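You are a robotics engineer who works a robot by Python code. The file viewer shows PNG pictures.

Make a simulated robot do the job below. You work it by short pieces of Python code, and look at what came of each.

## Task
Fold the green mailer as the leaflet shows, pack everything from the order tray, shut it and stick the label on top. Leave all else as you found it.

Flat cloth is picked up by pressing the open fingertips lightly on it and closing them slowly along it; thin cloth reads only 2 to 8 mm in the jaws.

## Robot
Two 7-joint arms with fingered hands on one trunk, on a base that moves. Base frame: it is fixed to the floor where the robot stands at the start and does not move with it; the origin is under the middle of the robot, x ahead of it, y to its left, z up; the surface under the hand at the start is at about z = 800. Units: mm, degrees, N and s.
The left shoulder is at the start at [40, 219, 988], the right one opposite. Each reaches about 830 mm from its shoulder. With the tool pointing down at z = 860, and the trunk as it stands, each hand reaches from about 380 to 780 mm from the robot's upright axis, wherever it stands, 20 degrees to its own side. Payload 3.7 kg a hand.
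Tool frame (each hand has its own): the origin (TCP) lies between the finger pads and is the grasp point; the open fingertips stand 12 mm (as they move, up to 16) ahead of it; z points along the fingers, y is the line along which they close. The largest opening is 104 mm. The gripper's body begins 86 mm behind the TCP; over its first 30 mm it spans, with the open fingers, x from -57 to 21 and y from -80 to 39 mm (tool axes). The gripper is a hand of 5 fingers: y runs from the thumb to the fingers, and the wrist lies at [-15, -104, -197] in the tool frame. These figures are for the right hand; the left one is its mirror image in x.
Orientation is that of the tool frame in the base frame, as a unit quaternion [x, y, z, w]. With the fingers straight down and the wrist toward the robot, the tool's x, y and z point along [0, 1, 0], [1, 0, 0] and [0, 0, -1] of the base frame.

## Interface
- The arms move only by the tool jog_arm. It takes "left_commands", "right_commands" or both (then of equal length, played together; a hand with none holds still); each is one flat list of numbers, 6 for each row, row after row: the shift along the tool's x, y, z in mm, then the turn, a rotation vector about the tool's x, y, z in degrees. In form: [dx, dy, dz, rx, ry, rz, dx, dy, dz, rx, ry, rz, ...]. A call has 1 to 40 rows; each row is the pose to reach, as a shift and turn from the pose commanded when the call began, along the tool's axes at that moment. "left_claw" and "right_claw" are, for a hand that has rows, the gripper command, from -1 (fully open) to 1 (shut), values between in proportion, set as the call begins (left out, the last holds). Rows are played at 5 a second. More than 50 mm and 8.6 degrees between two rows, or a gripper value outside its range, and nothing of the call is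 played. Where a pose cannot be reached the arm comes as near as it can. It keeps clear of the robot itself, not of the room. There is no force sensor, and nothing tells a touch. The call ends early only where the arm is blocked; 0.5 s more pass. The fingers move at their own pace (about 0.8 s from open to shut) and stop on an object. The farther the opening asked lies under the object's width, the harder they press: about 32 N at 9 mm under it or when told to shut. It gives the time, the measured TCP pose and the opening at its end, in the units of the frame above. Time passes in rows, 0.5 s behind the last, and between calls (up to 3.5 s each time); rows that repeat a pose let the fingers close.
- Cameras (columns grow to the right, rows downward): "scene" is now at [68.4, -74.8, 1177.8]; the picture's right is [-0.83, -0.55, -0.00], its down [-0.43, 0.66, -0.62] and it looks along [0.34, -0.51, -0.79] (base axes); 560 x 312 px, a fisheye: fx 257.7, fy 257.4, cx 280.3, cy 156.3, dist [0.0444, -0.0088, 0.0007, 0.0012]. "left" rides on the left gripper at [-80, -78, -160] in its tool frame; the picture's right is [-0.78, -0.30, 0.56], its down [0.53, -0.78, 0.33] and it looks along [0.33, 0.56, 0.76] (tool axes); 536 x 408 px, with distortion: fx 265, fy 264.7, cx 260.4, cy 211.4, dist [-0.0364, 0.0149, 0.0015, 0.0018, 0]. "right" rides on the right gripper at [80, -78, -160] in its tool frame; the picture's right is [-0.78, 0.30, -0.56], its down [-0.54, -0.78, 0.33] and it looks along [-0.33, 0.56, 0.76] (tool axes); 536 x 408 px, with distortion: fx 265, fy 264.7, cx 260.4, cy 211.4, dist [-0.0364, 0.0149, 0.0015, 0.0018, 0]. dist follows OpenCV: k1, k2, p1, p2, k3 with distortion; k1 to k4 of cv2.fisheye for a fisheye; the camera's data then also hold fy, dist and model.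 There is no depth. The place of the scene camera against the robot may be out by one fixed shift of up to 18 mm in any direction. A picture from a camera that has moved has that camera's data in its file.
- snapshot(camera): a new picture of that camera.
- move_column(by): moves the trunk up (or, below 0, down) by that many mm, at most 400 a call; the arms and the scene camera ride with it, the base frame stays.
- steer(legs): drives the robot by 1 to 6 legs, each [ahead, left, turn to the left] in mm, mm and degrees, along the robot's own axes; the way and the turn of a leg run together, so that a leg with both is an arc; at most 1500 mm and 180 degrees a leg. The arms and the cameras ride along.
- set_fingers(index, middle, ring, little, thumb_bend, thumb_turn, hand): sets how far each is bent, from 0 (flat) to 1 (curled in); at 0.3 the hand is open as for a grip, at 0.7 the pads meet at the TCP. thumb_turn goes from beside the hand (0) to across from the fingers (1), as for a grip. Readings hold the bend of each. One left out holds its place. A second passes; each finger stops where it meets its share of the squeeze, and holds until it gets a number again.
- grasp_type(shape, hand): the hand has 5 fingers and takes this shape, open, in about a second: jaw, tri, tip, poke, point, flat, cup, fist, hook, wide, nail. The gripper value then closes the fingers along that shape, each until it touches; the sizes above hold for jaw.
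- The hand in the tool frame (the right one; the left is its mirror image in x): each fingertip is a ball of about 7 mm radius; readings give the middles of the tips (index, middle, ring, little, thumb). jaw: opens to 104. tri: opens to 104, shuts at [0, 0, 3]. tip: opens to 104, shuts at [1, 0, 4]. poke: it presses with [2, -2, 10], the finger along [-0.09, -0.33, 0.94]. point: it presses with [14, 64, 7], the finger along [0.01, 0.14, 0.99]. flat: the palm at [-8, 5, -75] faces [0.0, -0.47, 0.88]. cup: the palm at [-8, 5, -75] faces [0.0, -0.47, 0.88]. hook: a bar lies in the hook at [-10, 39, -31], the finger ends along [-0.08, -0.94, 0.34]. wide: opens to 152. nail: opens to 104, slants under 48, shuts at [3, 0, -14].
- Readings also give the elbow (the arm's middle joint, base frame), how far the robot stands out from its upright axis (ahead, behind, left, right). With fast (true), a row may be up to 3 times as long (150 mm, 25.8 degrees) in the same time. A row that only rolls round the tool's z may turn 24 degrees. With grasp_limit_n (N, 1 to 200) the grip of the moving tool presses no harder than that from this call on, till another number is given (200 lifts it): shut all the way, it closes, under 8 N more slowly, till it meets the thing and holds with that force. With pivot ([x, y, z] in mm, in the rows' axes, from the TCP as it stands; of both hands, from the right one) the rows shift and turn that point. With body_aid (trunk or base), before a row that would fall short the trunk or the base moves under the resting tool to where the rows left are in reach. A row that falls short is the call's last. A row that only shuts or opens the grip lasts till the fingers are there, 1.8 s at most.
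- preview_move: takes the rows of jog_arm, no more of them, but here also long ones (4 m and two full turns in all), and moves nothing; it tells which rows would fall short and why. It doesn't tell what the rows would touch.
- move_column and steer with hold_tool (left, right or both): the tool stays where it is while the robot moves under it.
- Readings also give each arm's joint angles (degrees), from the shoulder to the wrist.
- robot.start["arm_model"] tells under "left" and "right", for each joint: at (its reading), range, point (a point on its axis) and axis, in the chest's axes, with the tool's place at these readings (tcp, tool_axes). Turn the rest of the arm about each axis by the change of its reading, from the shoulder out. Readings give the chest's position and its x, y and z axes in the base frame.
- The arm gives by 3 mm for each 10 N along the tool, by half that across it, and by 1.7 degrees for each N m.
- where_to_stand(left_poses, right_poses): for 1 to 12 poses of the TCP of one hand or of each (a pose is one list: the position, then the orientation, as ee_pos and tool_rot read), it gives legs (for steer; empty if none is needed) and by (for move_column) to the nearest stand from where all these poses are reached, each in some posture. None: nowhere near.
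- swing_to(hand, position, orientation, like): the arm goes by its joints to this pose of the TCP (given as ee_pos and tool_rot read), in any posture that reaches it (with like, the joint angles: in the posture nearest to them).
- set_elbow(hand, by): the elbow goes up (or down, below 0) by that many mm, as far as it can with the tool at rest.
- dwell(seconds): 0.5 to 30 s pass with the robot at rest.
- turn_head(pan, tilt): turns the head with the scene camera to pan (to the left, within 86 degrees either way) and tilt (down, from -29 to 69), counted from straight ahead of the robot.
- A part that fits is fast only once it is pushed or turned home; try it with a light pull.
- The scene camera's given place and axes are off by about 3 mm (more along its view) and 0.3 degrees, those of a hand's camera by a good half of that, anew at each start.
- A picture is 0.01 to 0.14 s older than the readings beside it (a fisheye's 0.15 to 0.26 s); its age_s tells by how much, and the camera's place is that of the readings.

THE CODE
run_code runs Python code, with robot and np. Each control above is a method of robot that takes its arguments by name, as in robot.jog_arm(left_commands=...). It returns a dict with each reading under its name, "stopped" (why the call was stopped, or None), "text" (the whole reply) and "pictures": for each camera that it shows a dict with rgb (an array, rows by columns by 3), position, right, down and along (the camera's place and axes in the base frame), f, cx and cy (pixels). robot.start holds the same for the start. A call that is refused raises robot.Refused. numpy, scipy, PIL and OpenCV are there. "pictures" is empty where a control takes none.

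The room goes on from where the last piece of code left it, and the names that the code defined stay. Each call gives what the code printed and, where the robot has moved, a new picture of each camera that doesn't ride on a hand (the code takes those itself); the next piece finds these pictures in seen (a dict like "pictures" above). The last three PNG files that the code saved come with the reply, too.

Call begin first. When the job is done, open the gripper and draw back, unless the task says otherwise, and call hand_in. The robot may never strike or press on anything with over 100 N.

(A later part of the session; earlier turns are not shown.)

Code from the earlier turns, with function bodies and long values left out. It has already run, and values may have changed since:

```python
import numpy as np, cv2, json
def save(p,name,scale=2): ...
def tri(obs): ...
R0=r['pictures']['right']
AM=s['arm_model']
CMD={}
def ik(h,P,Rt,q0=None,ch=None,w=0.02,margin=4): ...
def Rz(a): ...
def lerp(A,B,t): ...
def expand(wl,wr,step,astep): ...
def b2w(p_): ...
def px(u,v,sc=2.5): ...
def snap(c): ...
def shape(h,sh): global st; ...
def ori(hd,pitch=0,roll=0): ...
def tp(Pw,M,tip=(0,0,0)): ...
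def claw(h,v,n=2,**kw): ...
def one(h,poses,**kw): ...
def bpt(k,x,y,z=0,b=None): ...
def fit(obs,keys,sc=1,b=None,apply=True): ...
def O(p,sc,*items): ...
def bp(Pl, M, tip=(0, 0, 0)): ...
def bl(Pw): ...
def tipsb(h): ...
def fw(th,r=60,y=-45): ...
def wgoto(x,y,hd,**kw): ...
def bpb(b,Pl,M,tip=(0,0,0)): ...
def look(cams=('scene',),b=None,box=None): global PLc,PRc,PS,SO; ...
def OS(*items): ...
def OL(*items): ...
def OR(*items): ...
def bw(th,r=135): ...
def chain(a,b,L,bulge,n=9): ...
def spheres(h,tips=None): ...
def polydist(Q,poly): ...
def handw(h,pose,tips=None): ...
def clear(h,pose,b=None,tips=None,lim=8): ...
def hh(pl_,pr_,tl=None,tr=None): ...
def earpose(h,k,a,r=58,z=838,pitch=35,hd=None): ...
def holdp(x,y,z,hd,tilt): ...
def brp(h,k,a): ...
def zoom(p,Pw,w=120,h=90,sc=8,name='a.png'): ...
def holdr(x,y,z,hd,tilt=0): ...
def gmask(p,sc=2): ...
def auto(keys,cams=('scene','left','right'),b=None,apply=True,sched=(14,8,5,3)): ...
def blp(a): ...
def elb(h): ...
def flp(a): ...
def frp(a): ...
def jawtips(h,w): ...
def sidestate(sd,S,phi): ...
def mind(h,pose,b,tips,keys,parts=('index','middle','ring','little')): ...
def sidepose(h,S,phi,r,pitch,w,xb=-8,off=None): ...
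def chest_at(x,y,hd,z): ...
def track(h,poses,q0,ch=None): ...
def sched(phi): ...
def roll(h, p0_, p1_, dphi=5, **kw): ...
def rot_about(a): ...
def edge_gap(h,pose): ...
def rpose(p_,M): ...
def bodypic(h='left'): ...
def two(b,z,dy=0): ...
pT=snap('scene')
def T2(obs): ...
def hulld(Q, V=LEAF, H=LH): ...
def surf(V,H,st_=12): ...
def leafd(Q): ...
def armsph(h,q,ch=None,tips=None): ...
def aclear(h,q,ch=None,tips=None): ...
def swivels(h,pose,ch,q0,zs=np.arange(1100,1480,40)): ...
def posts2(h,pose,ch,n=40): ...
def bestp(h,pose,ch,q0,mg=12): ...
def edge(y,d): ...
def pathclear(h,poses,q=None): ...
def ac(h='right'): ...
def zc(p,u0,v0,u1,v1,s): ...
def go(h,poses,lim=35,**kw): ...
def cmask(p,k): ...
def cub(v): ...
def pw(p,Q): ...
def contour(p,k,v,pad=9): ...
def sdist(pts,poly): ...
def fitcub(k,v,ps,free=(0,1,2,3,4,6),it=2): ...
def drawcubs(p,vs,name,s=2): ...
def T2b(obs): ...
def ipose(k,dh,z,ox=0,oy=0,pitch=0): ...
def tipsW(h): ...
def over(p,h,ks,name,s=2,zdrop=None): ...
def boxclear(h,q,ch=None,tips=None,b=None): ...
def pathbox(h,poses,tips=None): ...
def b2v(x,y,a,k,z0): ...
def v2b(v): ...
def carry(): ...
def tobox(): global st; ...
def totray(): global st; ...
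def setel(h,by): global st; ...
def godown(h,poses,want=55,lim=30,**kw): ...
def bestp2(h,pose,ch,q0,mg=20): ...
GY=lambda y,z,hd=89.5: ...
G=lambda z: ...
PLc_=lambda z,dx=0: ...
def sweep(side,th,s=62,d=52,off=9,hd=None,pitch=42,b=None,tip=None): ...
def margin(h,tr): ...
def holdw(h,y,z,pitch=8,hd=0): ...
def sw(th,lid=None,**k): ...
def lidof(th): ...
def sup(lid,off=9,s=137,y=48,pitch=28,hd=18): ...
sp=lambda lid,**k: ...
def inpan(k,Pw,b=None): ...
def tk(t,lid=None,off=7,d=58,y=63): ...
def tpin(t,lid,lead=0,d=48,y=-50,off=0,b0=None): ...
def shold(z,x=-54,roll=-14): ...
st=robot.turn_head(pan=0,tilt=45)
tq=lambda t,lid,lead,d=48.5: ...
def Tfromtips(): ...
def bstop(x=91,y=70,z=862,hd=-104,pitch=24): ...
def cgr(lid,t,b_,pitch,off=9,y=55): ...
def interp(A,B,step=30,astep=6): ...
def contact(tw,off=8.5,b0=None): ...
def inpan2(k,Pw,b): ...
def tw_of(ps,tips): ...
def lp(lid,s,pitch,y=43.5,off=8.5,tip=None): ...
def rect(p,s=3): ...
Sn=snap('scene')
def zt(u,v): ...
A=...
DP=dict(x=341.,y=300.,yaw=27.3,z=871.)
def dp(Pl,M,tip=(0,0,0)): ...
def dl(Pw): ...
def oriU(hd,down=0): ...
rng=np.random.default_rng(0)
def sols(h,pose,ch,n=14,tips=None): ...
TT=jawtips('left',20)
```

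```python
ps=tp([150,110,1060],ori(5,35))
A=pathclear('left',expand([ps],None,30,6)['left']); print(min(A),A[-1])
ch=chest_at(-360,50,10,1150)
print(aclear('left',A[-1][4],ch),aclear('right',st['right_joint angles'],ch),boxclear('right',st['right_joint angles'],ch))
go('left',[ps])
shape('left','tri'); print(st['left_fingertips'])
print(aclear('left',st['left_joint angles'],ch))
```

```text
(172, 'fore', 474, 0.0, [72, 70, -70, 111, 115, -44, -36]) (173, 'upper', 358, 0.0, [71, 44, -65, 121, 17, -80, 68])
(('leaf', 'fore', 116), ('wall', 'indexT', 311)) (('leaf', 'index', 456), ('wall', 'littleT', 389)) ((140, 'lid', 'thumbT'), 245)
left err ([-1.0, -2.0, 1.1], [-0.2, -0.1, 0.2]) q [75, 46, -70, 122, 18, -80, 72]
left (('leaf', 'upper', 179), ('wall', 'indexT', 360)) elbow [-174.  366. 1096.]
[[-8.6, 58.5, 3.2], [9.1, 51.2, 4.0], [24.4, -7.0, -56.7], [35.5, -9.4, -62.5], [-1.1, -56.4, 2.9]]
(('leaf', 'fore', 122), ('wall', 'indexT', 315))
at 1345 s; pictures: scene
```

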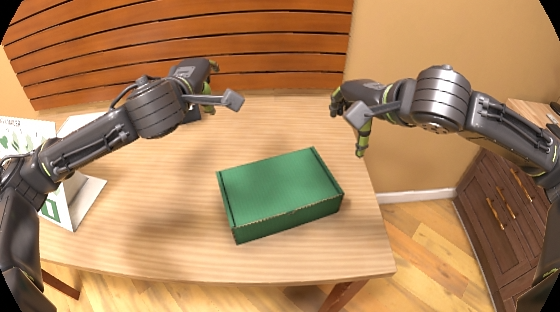

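```python
wgoto(-365,50,10); ac('left'); ac('right')
D1=snap('left'); save(D1,'a.png',2)
D1s=snap('scene'); D1r=snap('right'); save(D1r,'b.png',2)
print(b2w(D1['position']).round(), dl(b2w(CMD['left'][0])).round())
```

```text
base [-13.7, -102.1, -21.2] None
W [-364.   51.    0.] 10.1
left (('leaf', 'fore', 125), ('wall', 'indexT', 318)) elbow [-173.  524. 1098.]
right (('leaf', 'index', 456), ('wall', 'littleT', 392)) elbow [ -41. -360. 1140.]
[  31.  190. 1148.] [-154.   74. 1062.]
at 1347 s; pictures: scene, a.png, b.png
```

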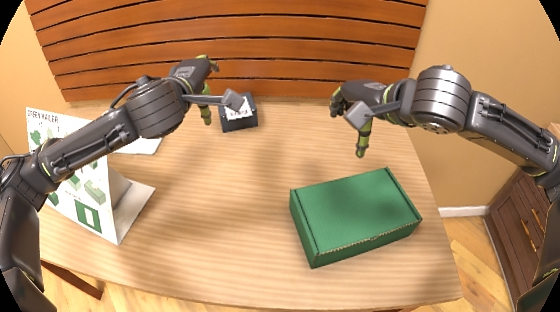

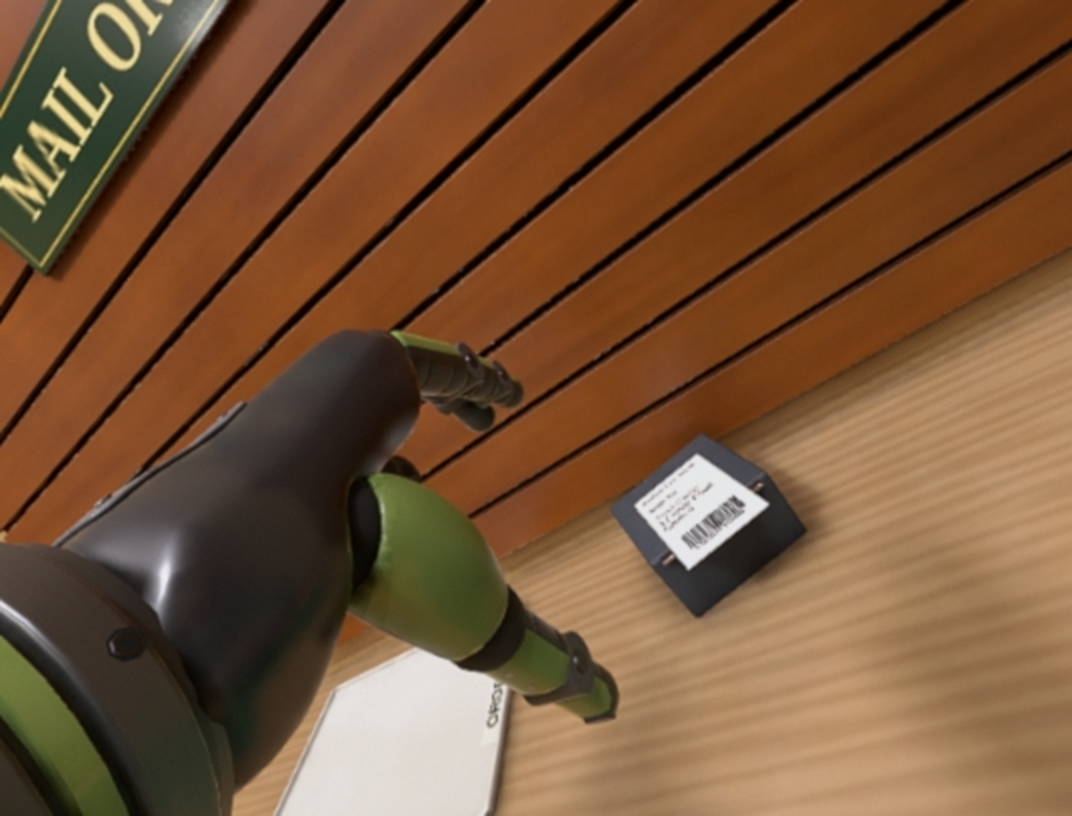

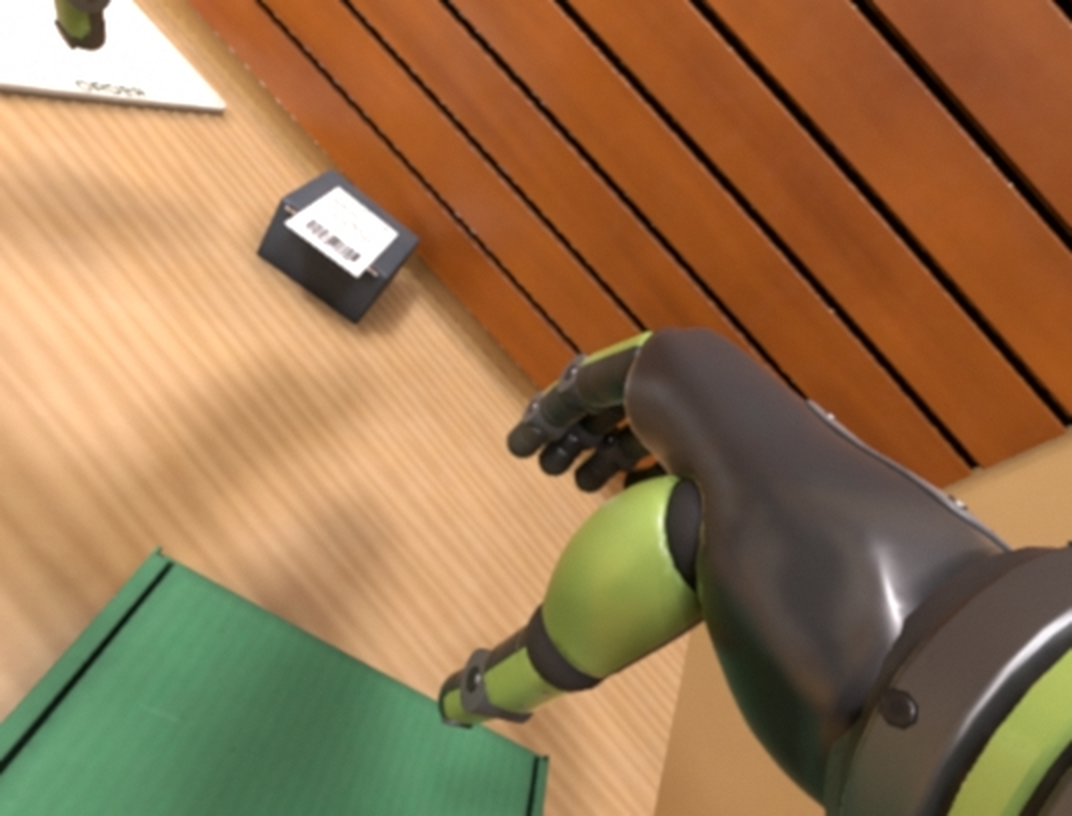

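```python
ps=dp([10,100,950],ori(-15,10))
A=pathclear('left',expand([ps],None,30,6)['left']); print(min(A),A[-1])
go('left',[ps]); D2=snap('left'); save(D2,'a.png',2)
ps=dp([-70,30,900],ori(-10,52))
A=pathclear('left',expand([ps],None,30,6)['left']); print(min(A),A[-1]); print(pathbox('left',[ps])[-1], clear('left',ps))
```

```text
(29, 'fore', 162, 0.0, [78, 30, -71, 63, 47, -58, 39]) (29, 'fore', 162, 0.0, [78, 30, -71, 63, 47, -58, 39])
Traceback (most recent call last):
  File "code223", line 4, in <module>
    go('left',[ps]); D2=snap('left'); save(D2,'a.png',2)
    ~~^^^^^^^^^^^^^
  File "code116", line 7, in go
    if m[0]<lim or w_<15: raise RuntimeError('too near: %s wall %s'%(m,w_))
                          ^^^^^^^^^^^^^^^^^^^^^^^^^^^^^^^^^^^^^^^^^^^^^^^^^
RuntimeError: too near: (29, 'fore', 162, 0.0, [78, 30, -71, 63, 47, -58, 39]) wall 162
at 1347 s; pictures: none, as the robot has not moved
```

```python
ps=dp([-10,50,955],ori(10,10))
A=pathclear('left',expand([ps],None,30,6)['left']); print(min(A),A[-1])
go('left',[ps]); D2=snap('left'); save(D2,'a.png',2)
ps=dp([-70,10,900],ori(0,52))
A=pathclear('left',expand([ps],None,30,6)['left']); print(min(A),A[-1]); print(pathbox('left',[ps])[-1], clear('left',ps))
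```

```text
(75, 'fore', 209, 0.0, [77, 26, -71, 82, 25, -82, 71]) (86, 'fore', 169, 0.0, [79, 15, -70, 58, 29, -79, 67])
left err ([-0.8, -2.9, -0.4], [0.1, 0.3, -0.1]) q [79, 16, -69, 58, 28, -80, 67]
left (('leaf', 'fore', 85), ('wall', 'indexT', 169)) elbow [ -73.  390. 1096.]
(74, 'upper', 201, 0.0, [68, 21, -81, 81, -4, -79, 90]) (76, 'upper', 227, 0.0, [63, 20, -90, 81, -25, -81, 102])
(((47, 'SL', 'fore'), 48), 0.0, [63, 20, -90, 81, -25, -81, 102])
at 1349 s; pictures: scene, a.png
```

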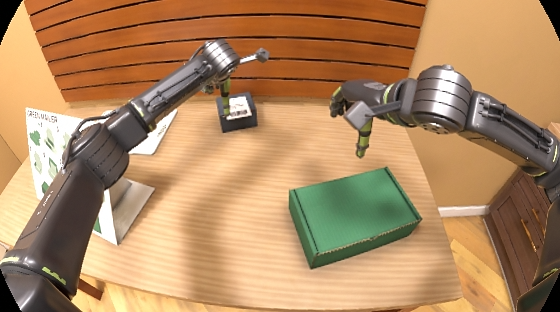

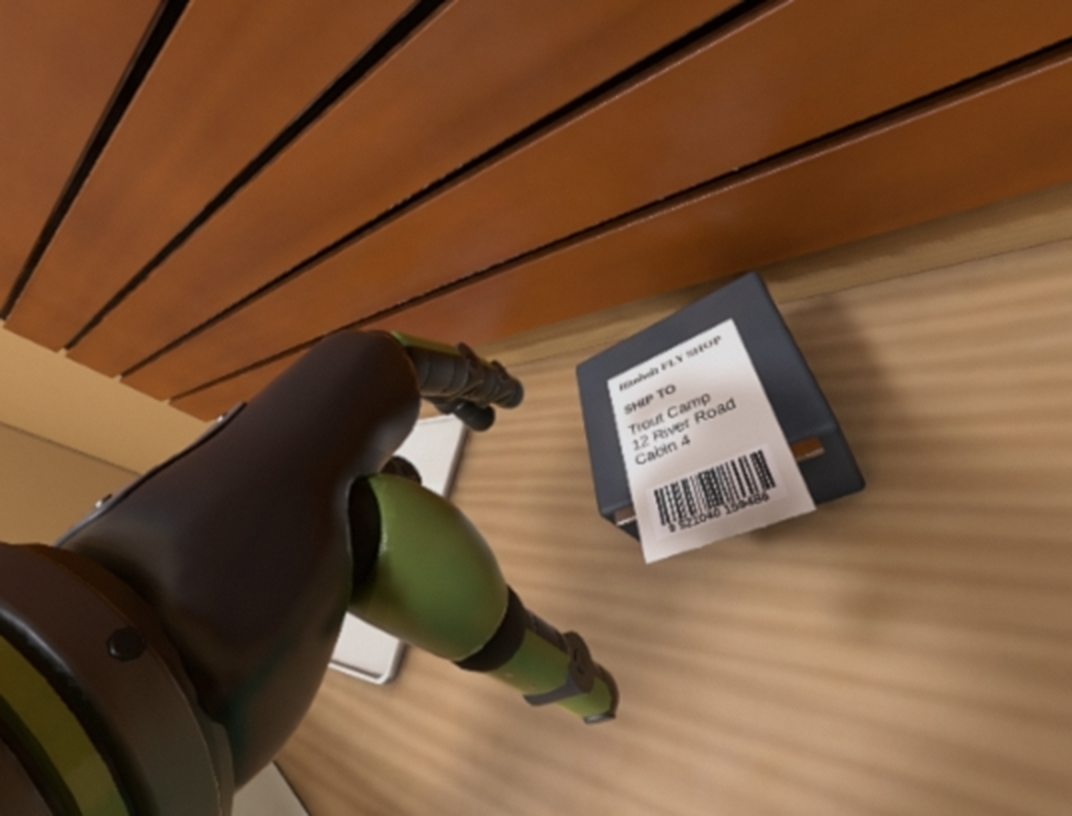

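```python
go('left',[dp([-70,20,950],ori(0,35)),ps]); D3=snap('left'); save(D3,'a.png',2)
save(zc(D2,275,125,445,295,6),'b.png',1)
print(dl(b2w(D3['position'])).round())
```

```text
left err ([-0.0, 1.5, -1.2], [0.0, -0.0, 0.2]) q [63, 20, -90, 82, -25, -81, 102]
left (('leaf', 'upper', 75), ('wall', 'indexT', 228)) elbow [-111.  411. 1010.]
[-243.  -70.  937.]
at 1352 s; pictures: scene, a.png, b.png
```

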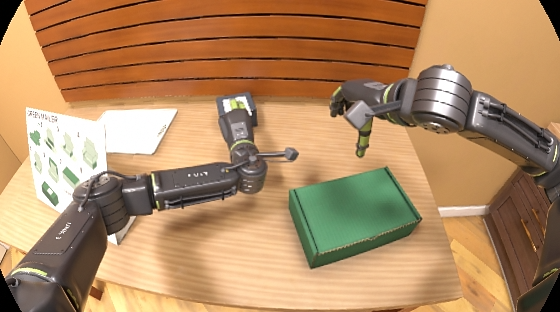

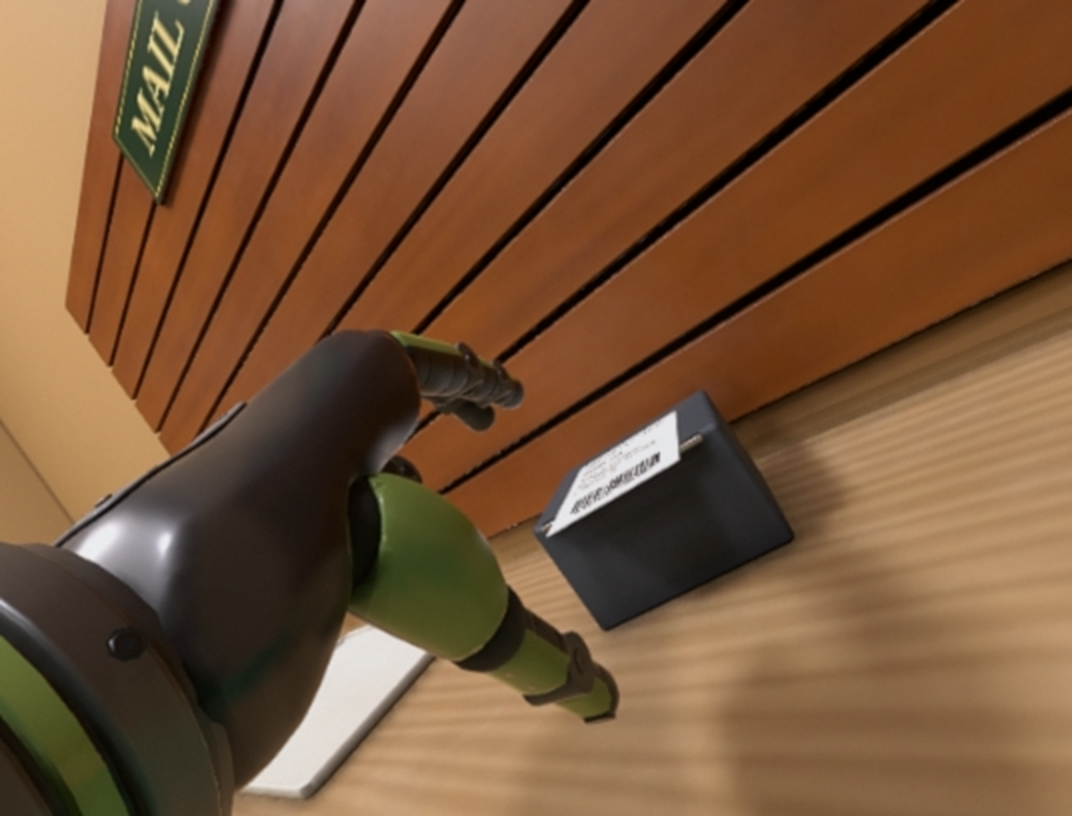

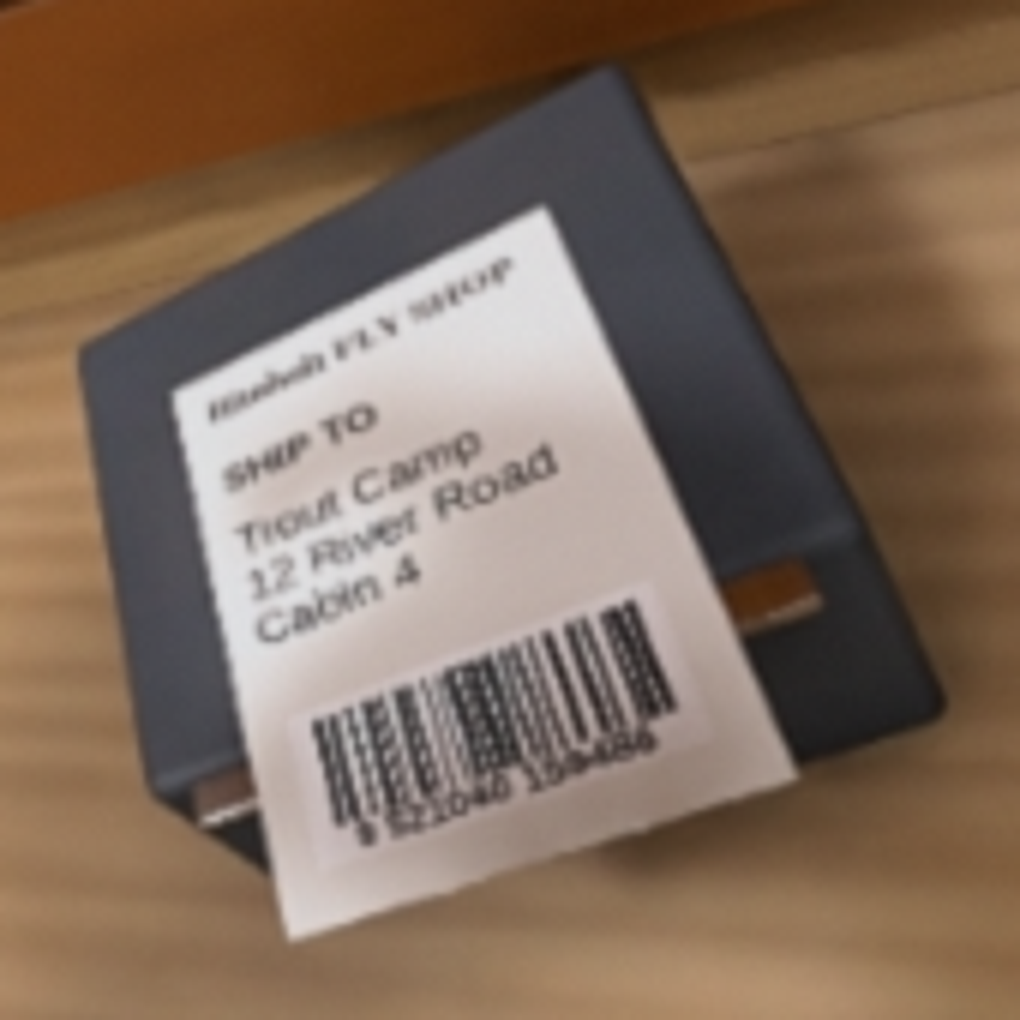

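```python
save(zc(D3,260,185,410,325,7),'a.png',1)
save(zc(D1,295,210,415,320,8),'b.png',1)
```

```text
at 1352 s; pictures: a.png, b.png
```

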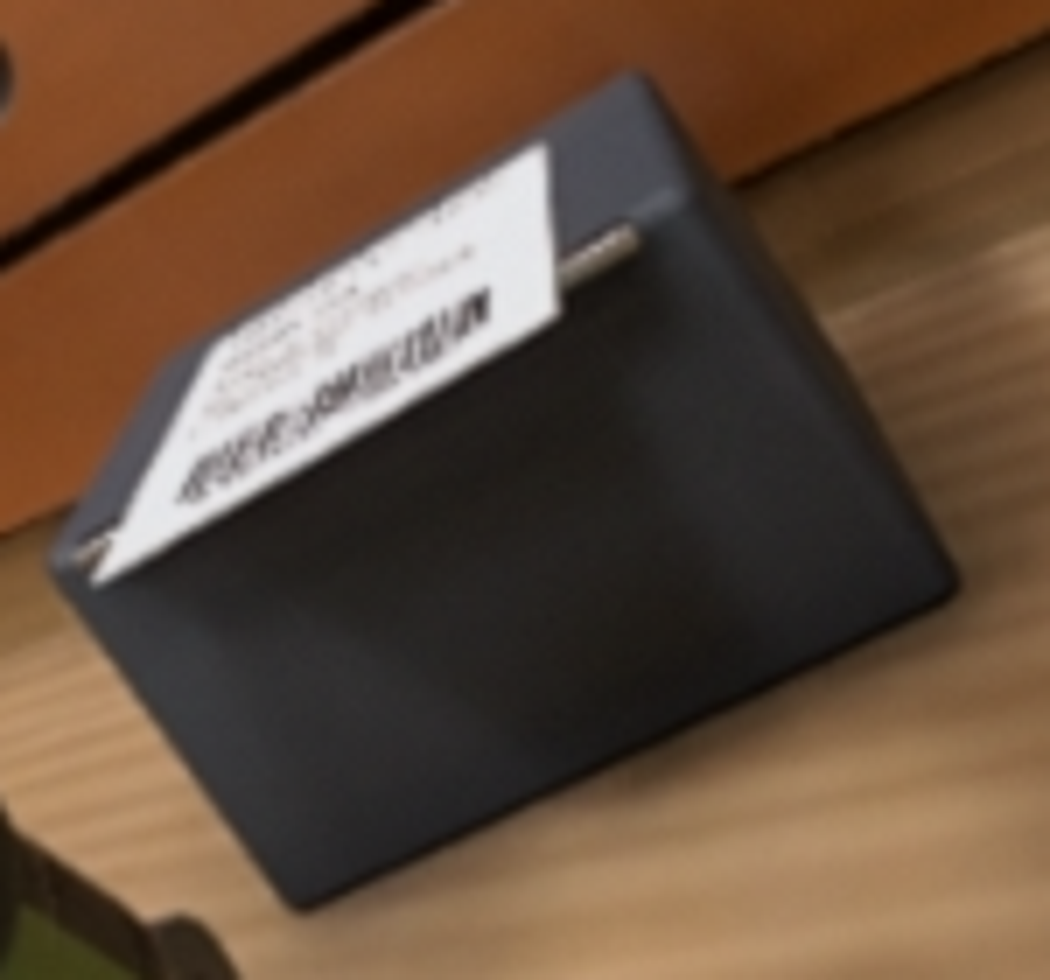

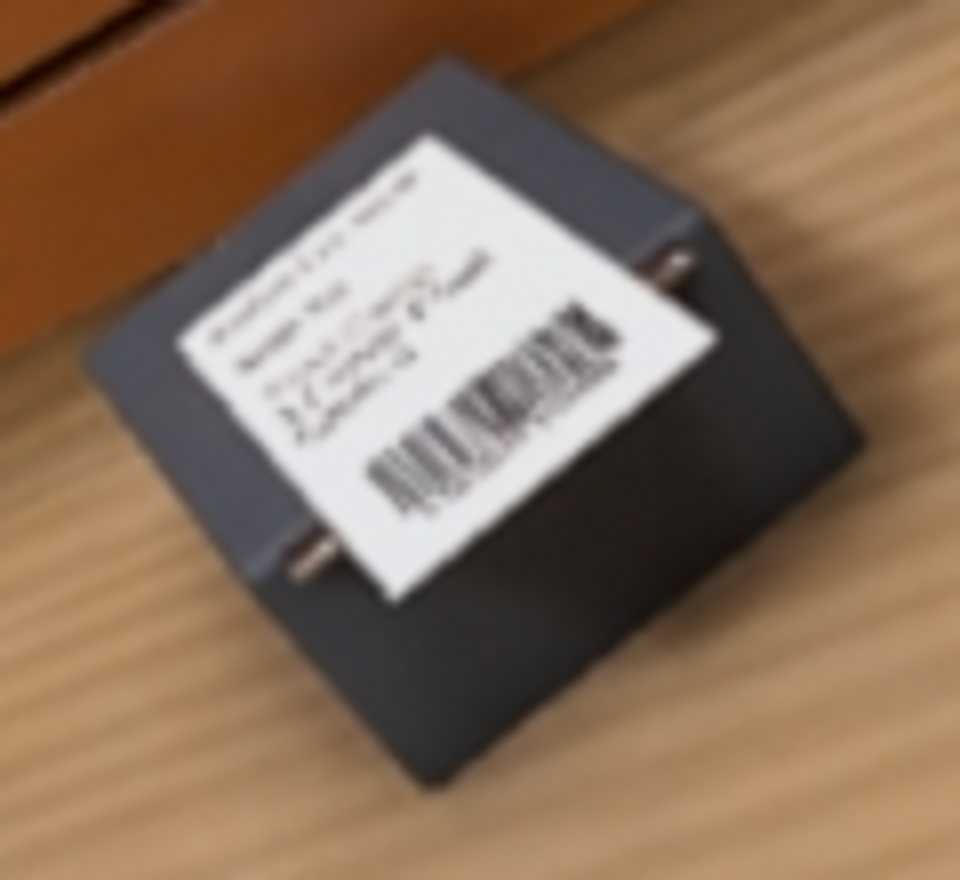

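```python
def Z(p,u0,v0,s): return lambda u,v:(p,u0+(u+.5)/s-.5,v0+(v+.5)/s-.5)
z1=Z(D1,295,210,8); z2=Z(D2,275,125,6); z3=Z(D3,260,185,7)
obs={'FL':[z1(393,604),z2(290,944),z3(89,589)],'FR':[z1(721,334),z2(801,777),z3(561,314)],'BR':[z1(430,129),z2(545,203),z3(548,140)],'BL':[z1(174,342),z2(171,392),z3(218,338)],
'barL':[z1(294,574),z2(199,825),z3(76,558)],'barR':[z1(694,258),z2(823,599),z3(636,233)],'tFR':[z1(703,208),z2(862,520),z3(692,192)],'tFL':[z1(247,583),z2(150,787),z3(50,562)],'bFR':[z1(868,445),z2(948,714),z3(964,588)],'bFL':[z1(428,794),z3(298,915)],'tBR':[z1(449,52),z2(622,58),z3(639,66)]}
LB={}
for k,o in obs.items():
    X,e=tri(o); LB[k]=b2w(X); print(k,LB[k].round(1),np.round(e,1))
c=(LB['FL']+LB['FR'])/2; d=(LB['BL']+LB['BR'])/2-c; w=LB['FL']-LB['FR']+LB['BL']-LB['BR']
print(c,np.linalg.norm(d),np.degrees(np.arctan2(d[1],d[0])),np.linalg.norm(w)/2,np.degrees(np.arctan2(w[1],w[0]))-90)
DP.update(x=c[0],y=c[1],yaw=np.degrees(np.arctan2(d[1],d[0])),z=c[2])
for k in LB: print(k,dl(LB[k]).round(1))
```

```text
FL [319.3 334.8 875.4] [1.1 0.5 1.5]
FR [354.6 266.6 875.9] [0.3 1.1 1.4]
BR [456.  318.1 876.5] [0.5 1.6 1.6]
BL [421.1 385.8 876.9] [1.6 1.5 3. ]
barL [336.5 356.  874.5] [1.  1.3 2.2]
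barR [381.6 267.9 873.6] [1.3 0.5 1.8]
tFR [394.8 264.3 872.7] [0.7 0.8 1.3]
tFL [341.6 368.3 873.2] [1.6 0.8 2.1]
bFR [393.3 263.7 802.9] [0.9 0.8 1.7]
bFL [344.  370.3 799.7] [1.2 1.2]
tBR [487.7 311.5 874.7] [1.1 0.5 1.3]
[336.95197086 300.73361297 875.66099624] 113.78728576482757 26.75441491319879 76.46328094064783 27.29910273760555
FL [ -0.4  38.4 875.4]
FR [  0.4 -38.4 875.9]
BR [114.1 -38.1 876.5]
BL [113.4  38.1 876.9]
barL [ 24.5  49.6 874.5]
barR [ 25.  -49.4 873.6]
tFR [ 35.3 -58.6 872.7]
tFL [ 34.5  58.2 873.2]
bFR [ 33.7 -58.4 802.9]
bFL [ 37.6  58.9 799.7]
tBR [139.5 -58.3 874.7]
at 1352 s; pictures: none, as the robot has not moved
```

```python
def rollp(Pl,M0,M1,sg,n=9):
    out=[]
    for i in range(1,n+1):
        t=i/n; Mb=lerp((np.zeros(3),M0),(np.zeros(3),M1@Rz(180)),t)[1]
        out.append(dp(np.array(Pl[0])+(np.array(Pl[1])-Pl[0])*t,Mb@Rz(sg*180*t)))
    return out
start=dp([-70,10,1010],ori(0,60))
for sg in (1,-1):
    P_=[start]+rollp(([-70,10,1010],[-70,0,980]),ori(0,60),oriU(0,5),sg)
    A=pathclear('left',expand(P_,None,30,6)['left']); B=pathbox('left',P_)
    print(sg,min(A),min(b_[0] for b_ in B))
    for a in A[::4]+A[-1:]: print('  ',a)
```

```text
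1 (74, 'upper', 229, 0.0, [65, 21, -89, 85, -25, -83, 101]) ((60, 'SL', 'fore'), 61)
   (74, 'upper', 229, 0.0, [65, 21, -89, 85, -25, -83, 101])
   (76, 'upper', 236, 0.0, [72, 25, -90, 93, -26, -84, 93])
   (77, 'fore', 235, 0.0, [76, 30, -96, 96, -26, -72, 82])
   (77, 'fore', 235, 0.0, [83, 34, -103, 98, -23, -61, 70])
   (80, 'fore', 237, 0.0, [91, 35, -111, 99, -17, -50, 57])
   (89, 'fore', 241, 0.0, [101, 33, -121, 98, -7, -41, 41])
   (117, 'fore', 246, 0.0, [112, 26, -134, 97, 6, -34, 28])
   (149, 'fore', 251, 0.0, [118, 18, -141, 94, 26, -29, 4])
   (165, 'cam', 256, 0.0, [119, 12, -141, 91, 50, -33, -30])
   (180, 'cam', 261, 0.0, [118, 6, -141, 86, 65, -42, -55])
   (201, 'cam', 260, 0.0, [116, 1, -141, 82, 70, -51, -69])
-1 (74, 'upper', 229, 0.0, [65, 21, -89, 85, -25, -83, 101]) ((60, 'SL', 'fore'), 61)
   (74, 'upper', 229, 0.0, [65, 21, -89, 85, -25, -83, 101])
   (74, 'upper', 239, 0.0, [69, 22, -87, 90, -27, -89, 99])
   (85, 'upper', 249, 0.0, [65, 14, -82, 82, -32, -98, 113])
   (111, 'upper', 260, 0.0, [62, 7, -75, 73, -34, -104, 128])
   (140, 'upper', 258, 0.0, [61, 1, -68, 65, -34, -107, 143])
   (165, 'upper', 249, 0.0, [60, -5, -60, 60, -34, -108, 159])
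   (216, 'upper', 243, 0.1, [53, -15, -35, 59, -51, -101, 166])
   (224, 'middle', 252, 24.0, [47, -17, -22, 71, -50, -96, 166])
   (221, 'palm', 258, 49.9, [44, -17, -14, 83, -40, -93, 166])
   (158, 'cam', 262, 72.1, [40, -17, -5, 91, -26, -87, 166])
   (109, 'cam', 263, 85.0, [36, -17, 2, 95, -13, -80, 166])
at 1352 s; pictures: none, as the robot has not moved
```

```python
P_=rollp(([-70,10,1010],[-70,0,980]),ori(0,60),oriU(0,5),1)
go('left',[start]); 
for i in (0,3,6): go('left',P_[i:i+3],astep=8)
U1=snap('left'); save(U1,'a.png',2)
```

```text
left err ([-0.0, 1.8, 1.1], [-0.2, 0.2, 0.2]) q [71, 24, -88, 93, -25, -86, 96]
left (('leaf', 'upper', 76), ('wall', 'indexT', 239)) elbow [-105.  431. 1053.]
left err ([1.4, 1.6, -1.2], [-0.4, -0.0, -0.2]) q [89, 36, -109, 100, -19, -52, 61]
left (('leaf', 'fore', 78), ('wall', 'middleT', 238)) elbow [-130.  490. 1135.]
left err ([-0.4, 1.1, 0.7], [0.0, 0.0, -0.2]) q [114, 24, -134, 96, 24, -31, 1]
left (('leaf', 'fore', 130), ('wall', 'middleT', 251)) elbow [-113.  435. 1253.]
left err ([-0.4, 1.6, -0.4], [0.0, -0.1, 0.0]) q [111, 8, -131, 82, 63, -59, -74]
left (('leaf', 'fore', 185), ('wall', 'thumbT', 263)) elbow [ -71.  356. 1245.]
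at 1360 s; pictures: scene, a.png
```

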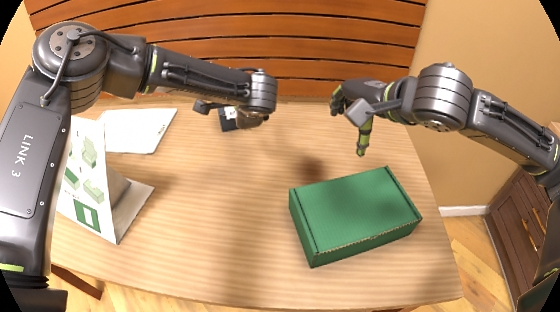

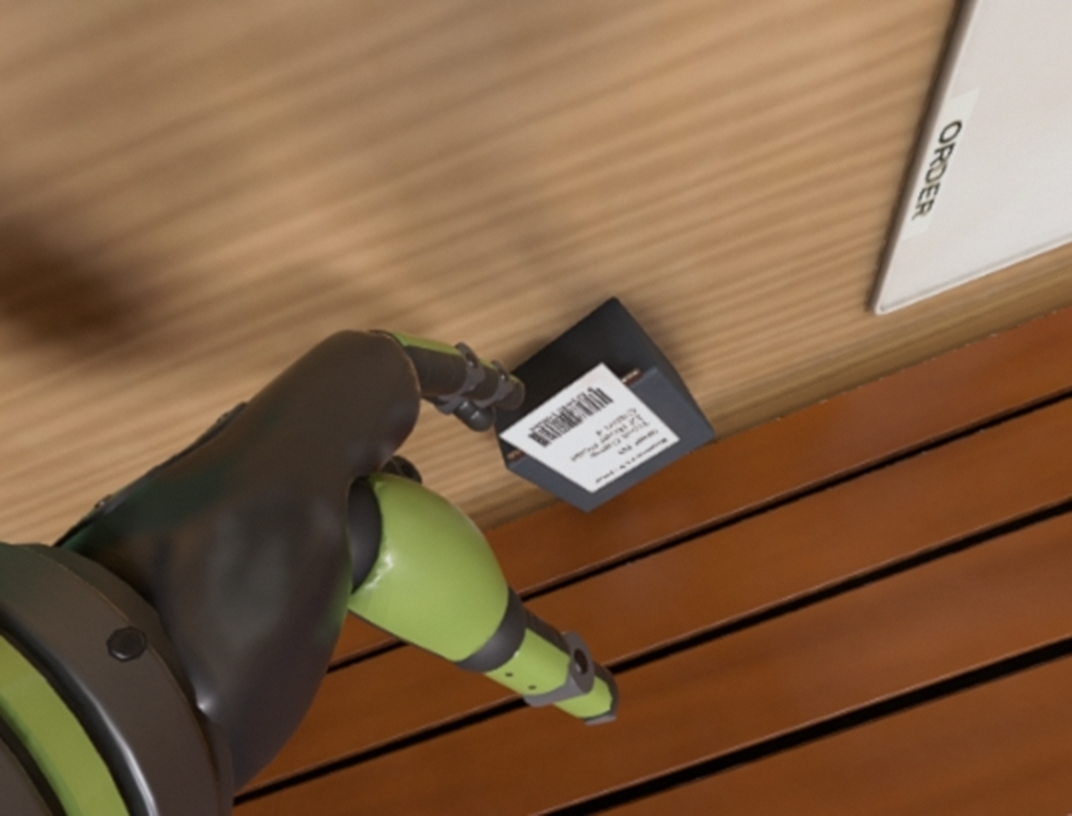

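```python
claw('left',1,n=6,grasp_limit_n=10); print(st['left_width'],st['left_fingertips']); UC=snap('left')
claw('left',0.5,n=5); print(st['left_width'],st['left_fingertips'])
P_=[dp([-45,0,875.5],oriU(0,0))]
print(pathbox('left',P_)[-1],clear('left',P_[0],lim=30)); print(track('left',[dp([9,0,875.5],oriU(0,0))],st['left_joint angles']))
go('left',P_,step=20)
U2=snap('left'); save(U2,'a.png',2); save(zc(UC,180,140,380,340,5),'b.png',1)
print([dl(t).round(1).tolist() for t in tipsW('left')])
```

```text
0.0 [[-9.5, 2.3, 3.8], [9.2, 1.8, 2.4], [24.5, -6.6, -63.7], [35.6, -8.1, -68.7], [-0.2, -3.7, 2.2]]
25.9 [[-8.9, 20.4, 3.8], [7.6, 20.1, 3.8], [25.0, -7.5, -54.8], [35.9, -8.4, -62.2], [-0.4, -21.1, 4.0]]
(((70, 'SL', 'fore'), 71), 0.0, [95, 2, -137, 69, 48, -55, -63]) table/middle:22
[([91, 0, -136, 52, 54, -46, -76], 0.1)]
left err ([-0.2, 0.7, -0.4], [0.1, -0.0, 0.1]) q [88, 10, -120, 71, 38, -63, -73]
left (('leaf', 'upper', 109), ('wall', 'middleT', 239)) elbow [ -61.  363. 1119.]
[[-41.5, 9.6, 854.7], [-41.5, -6.9, 855.0], [-100.0, -24.5, 882.6], [-107.4, -35.4, 883.4], [-41.3, 1.0, 896.2]]
at 1369 s; pictures: scene, a.png, b.png
```

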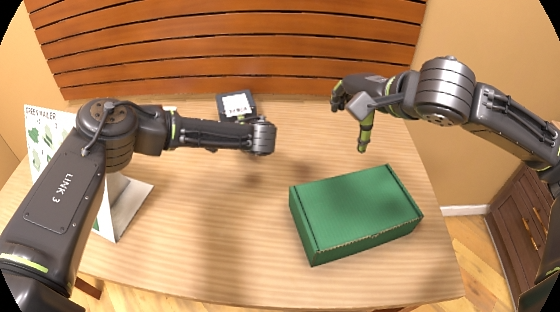

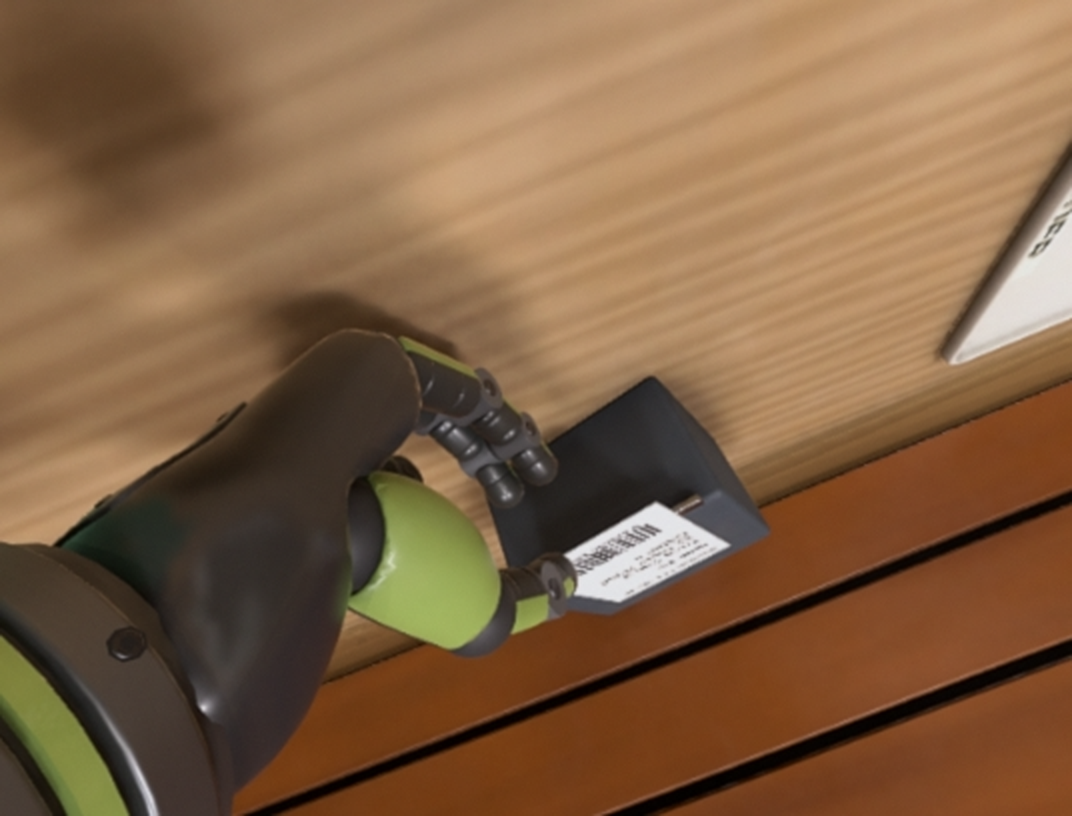

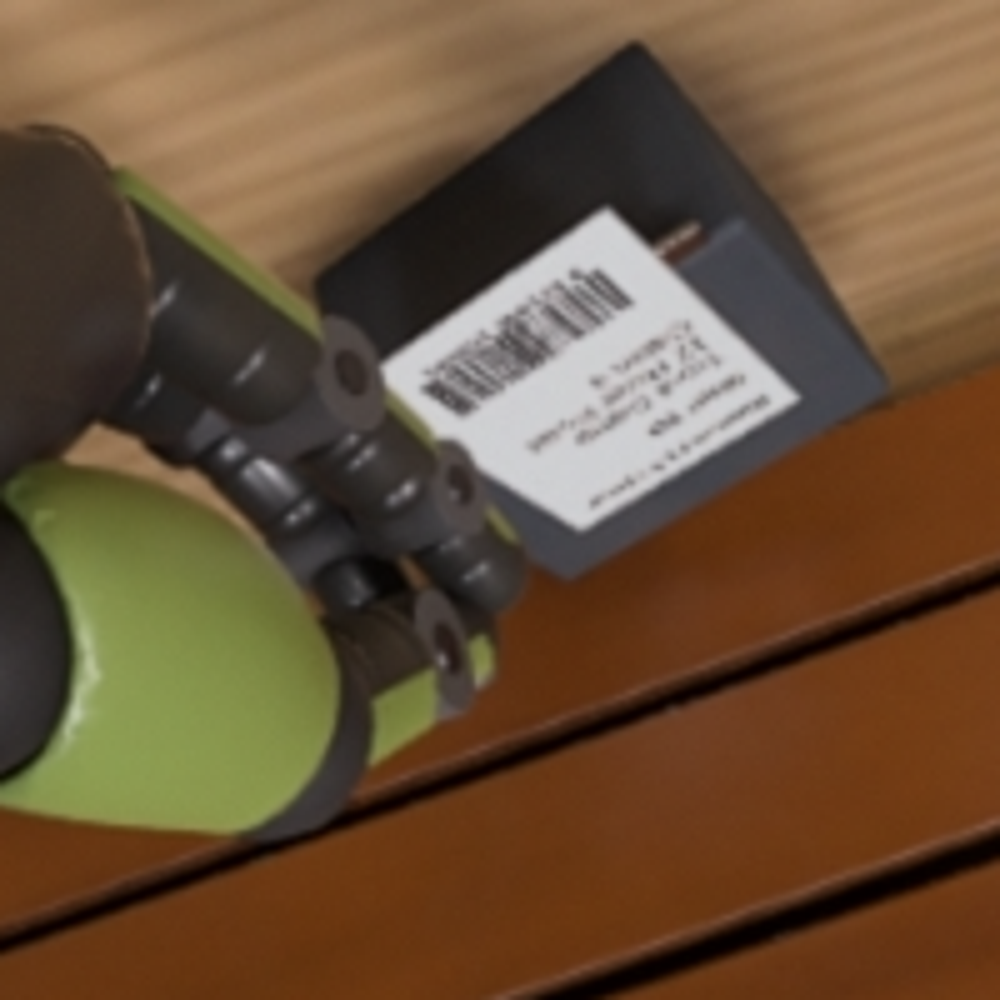

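```python
u1=Z(U1,0,0,2); u2=Z(U2,0,0,2); uc=Z(UC,180,140,5)
ob2={'FL':[uc(609,205),u2(657,501)],'BL':[uc(802,398),u2(731,543)],'BR':[uc(582,532),u2(618,603)]}
for k,o in ob2.items():
    X,e=tri(o); X2,e2=tri(o+obs[k]); print(k,dl(b2w(X)).round(1),np.round(e,1),dl(b2w(X2)).round(1),np.round(e2,1))
```

```text
FL [  0.2  36.2 874.5] [0.4 0.4] [ -1.3  37.5 875.8] [1.3 0.9 1.9 0.9 1.1]
BL [116.7  37.2 873.7] [0.8 0.8] [113.8  38.  875.9] [1.3 1.5 1.6 1.7 3.1]
BR [114.5 -39.5 875.5] [0. 0.] [113.4 -38.4 876.6] [0.7 0.9 1.1 1.9 1.3]
at 1369 s; pictures: none, as the robot has not moved
```

```python
go('left',[dp([-10,-0.5,875],oriU(0,0))],step=15)
one('left',[dp([9,-0.5,875],oriU(0,0))],step=6)
U3=snap('left'); save(zc(U3,180,140,420,340,5),'a.png',1)
print([dl(t).round(1).tolist() for t in tipsW('left')])
Ur=snap('right'); save(zc(Ur,60,40,260,200,5),'b.png',1)
```

```text
left err ([0.7, 0.4, -0.4], [0.2, 0.1, 0.1]) q [85, 8, -116, 60, 39, -58, -81]
left (('leaf', 'upper', 108), ('wall', 'middleT', 206)) elbow [ -59.  356. 1100.]
left err ([-1.4, 0.7, -0.4], [0.2, 0.1, -0.1]) q [84, 7, -115, 54, 40, -55, -85]
[[11.3, 9.1, 854.2], [11.3, -7.4, 854.5], [-47.3, -24.8, 882.1], [-54.8, -35.7, 883.0], [11.5, 0.4, 895.7]]
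at 1371 s; pictures: scene, a.png, b.png
```

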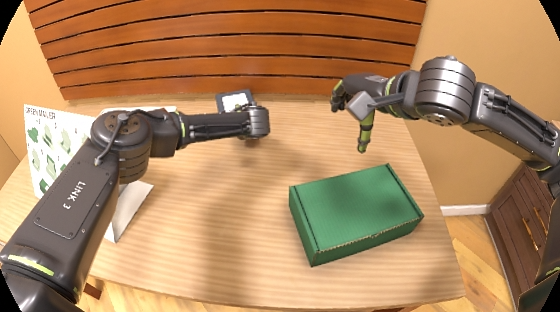

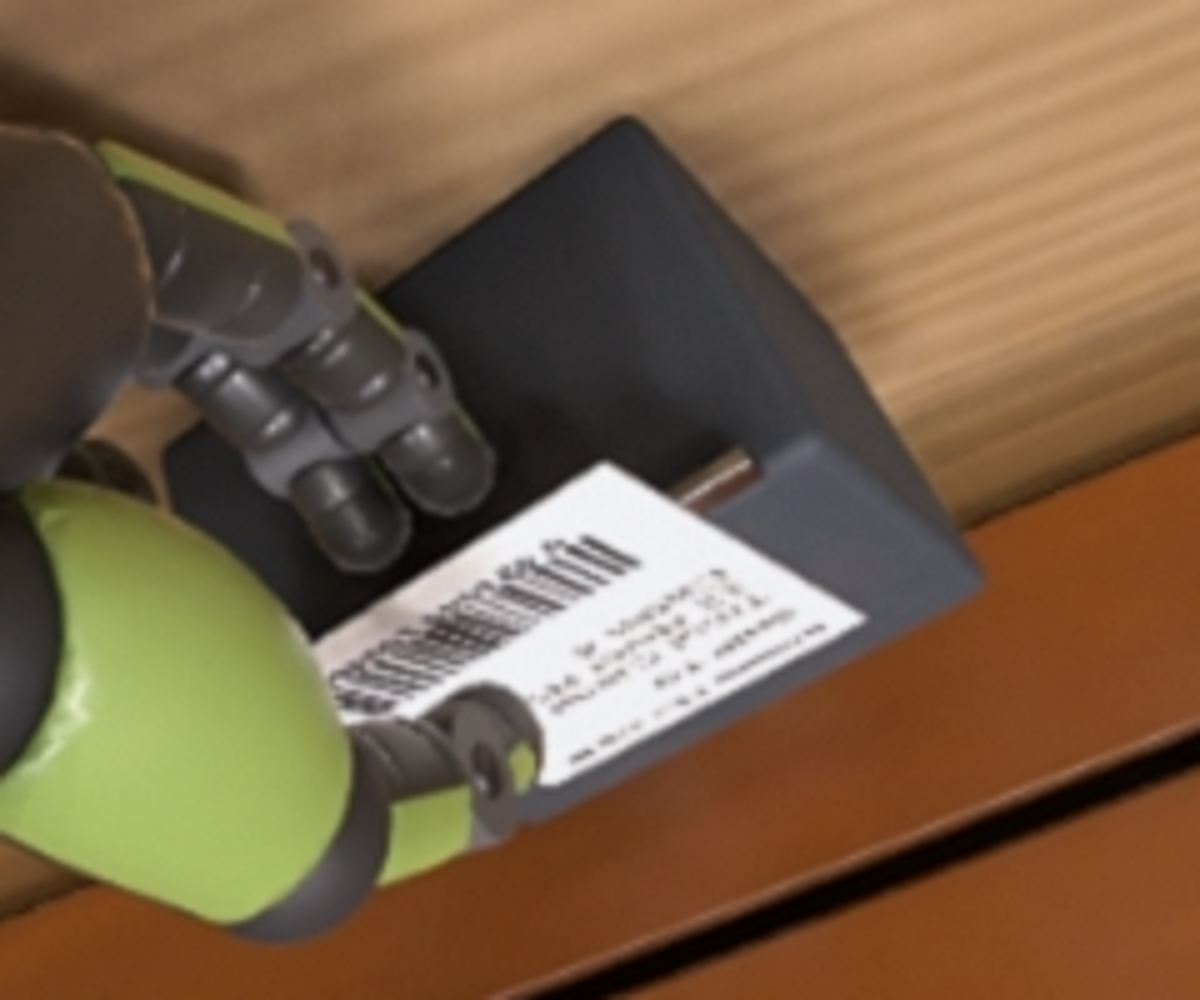

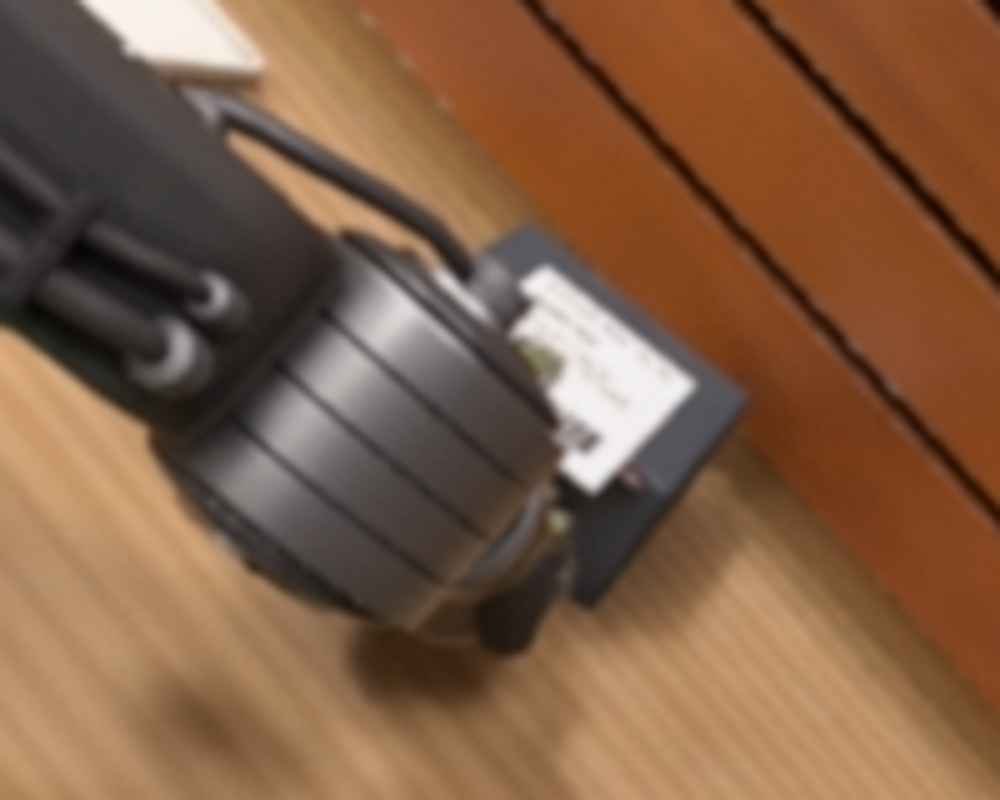

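```python
one('left',[dp([11,-0.5,875],oriU(0,0))],step=3)
claw('left',0.82,n=4,grasp_limit_n=10); print(st['left_width'],[dl(t).round(1).tolist() for t in tipsW('left')])
U4=snap('left'); save(zc(U4,180,140,420,340,5),'a.png',1)
```

```text
left err ([-0.4, 1.0, -0.0], [0.1, 0.1, 0.0]) q [84, 6, -115, 53, 41, -54, -85]
12.0 [[15.1, 8.4, 862.4], [14.7, -7.8, 863.4], [-44.0, -24.2, 882.3], [-51.4, -35.1, 883.2], [13.6, 1.1, 887.9]]
at 1373 s; pictures: scene, a.png
```

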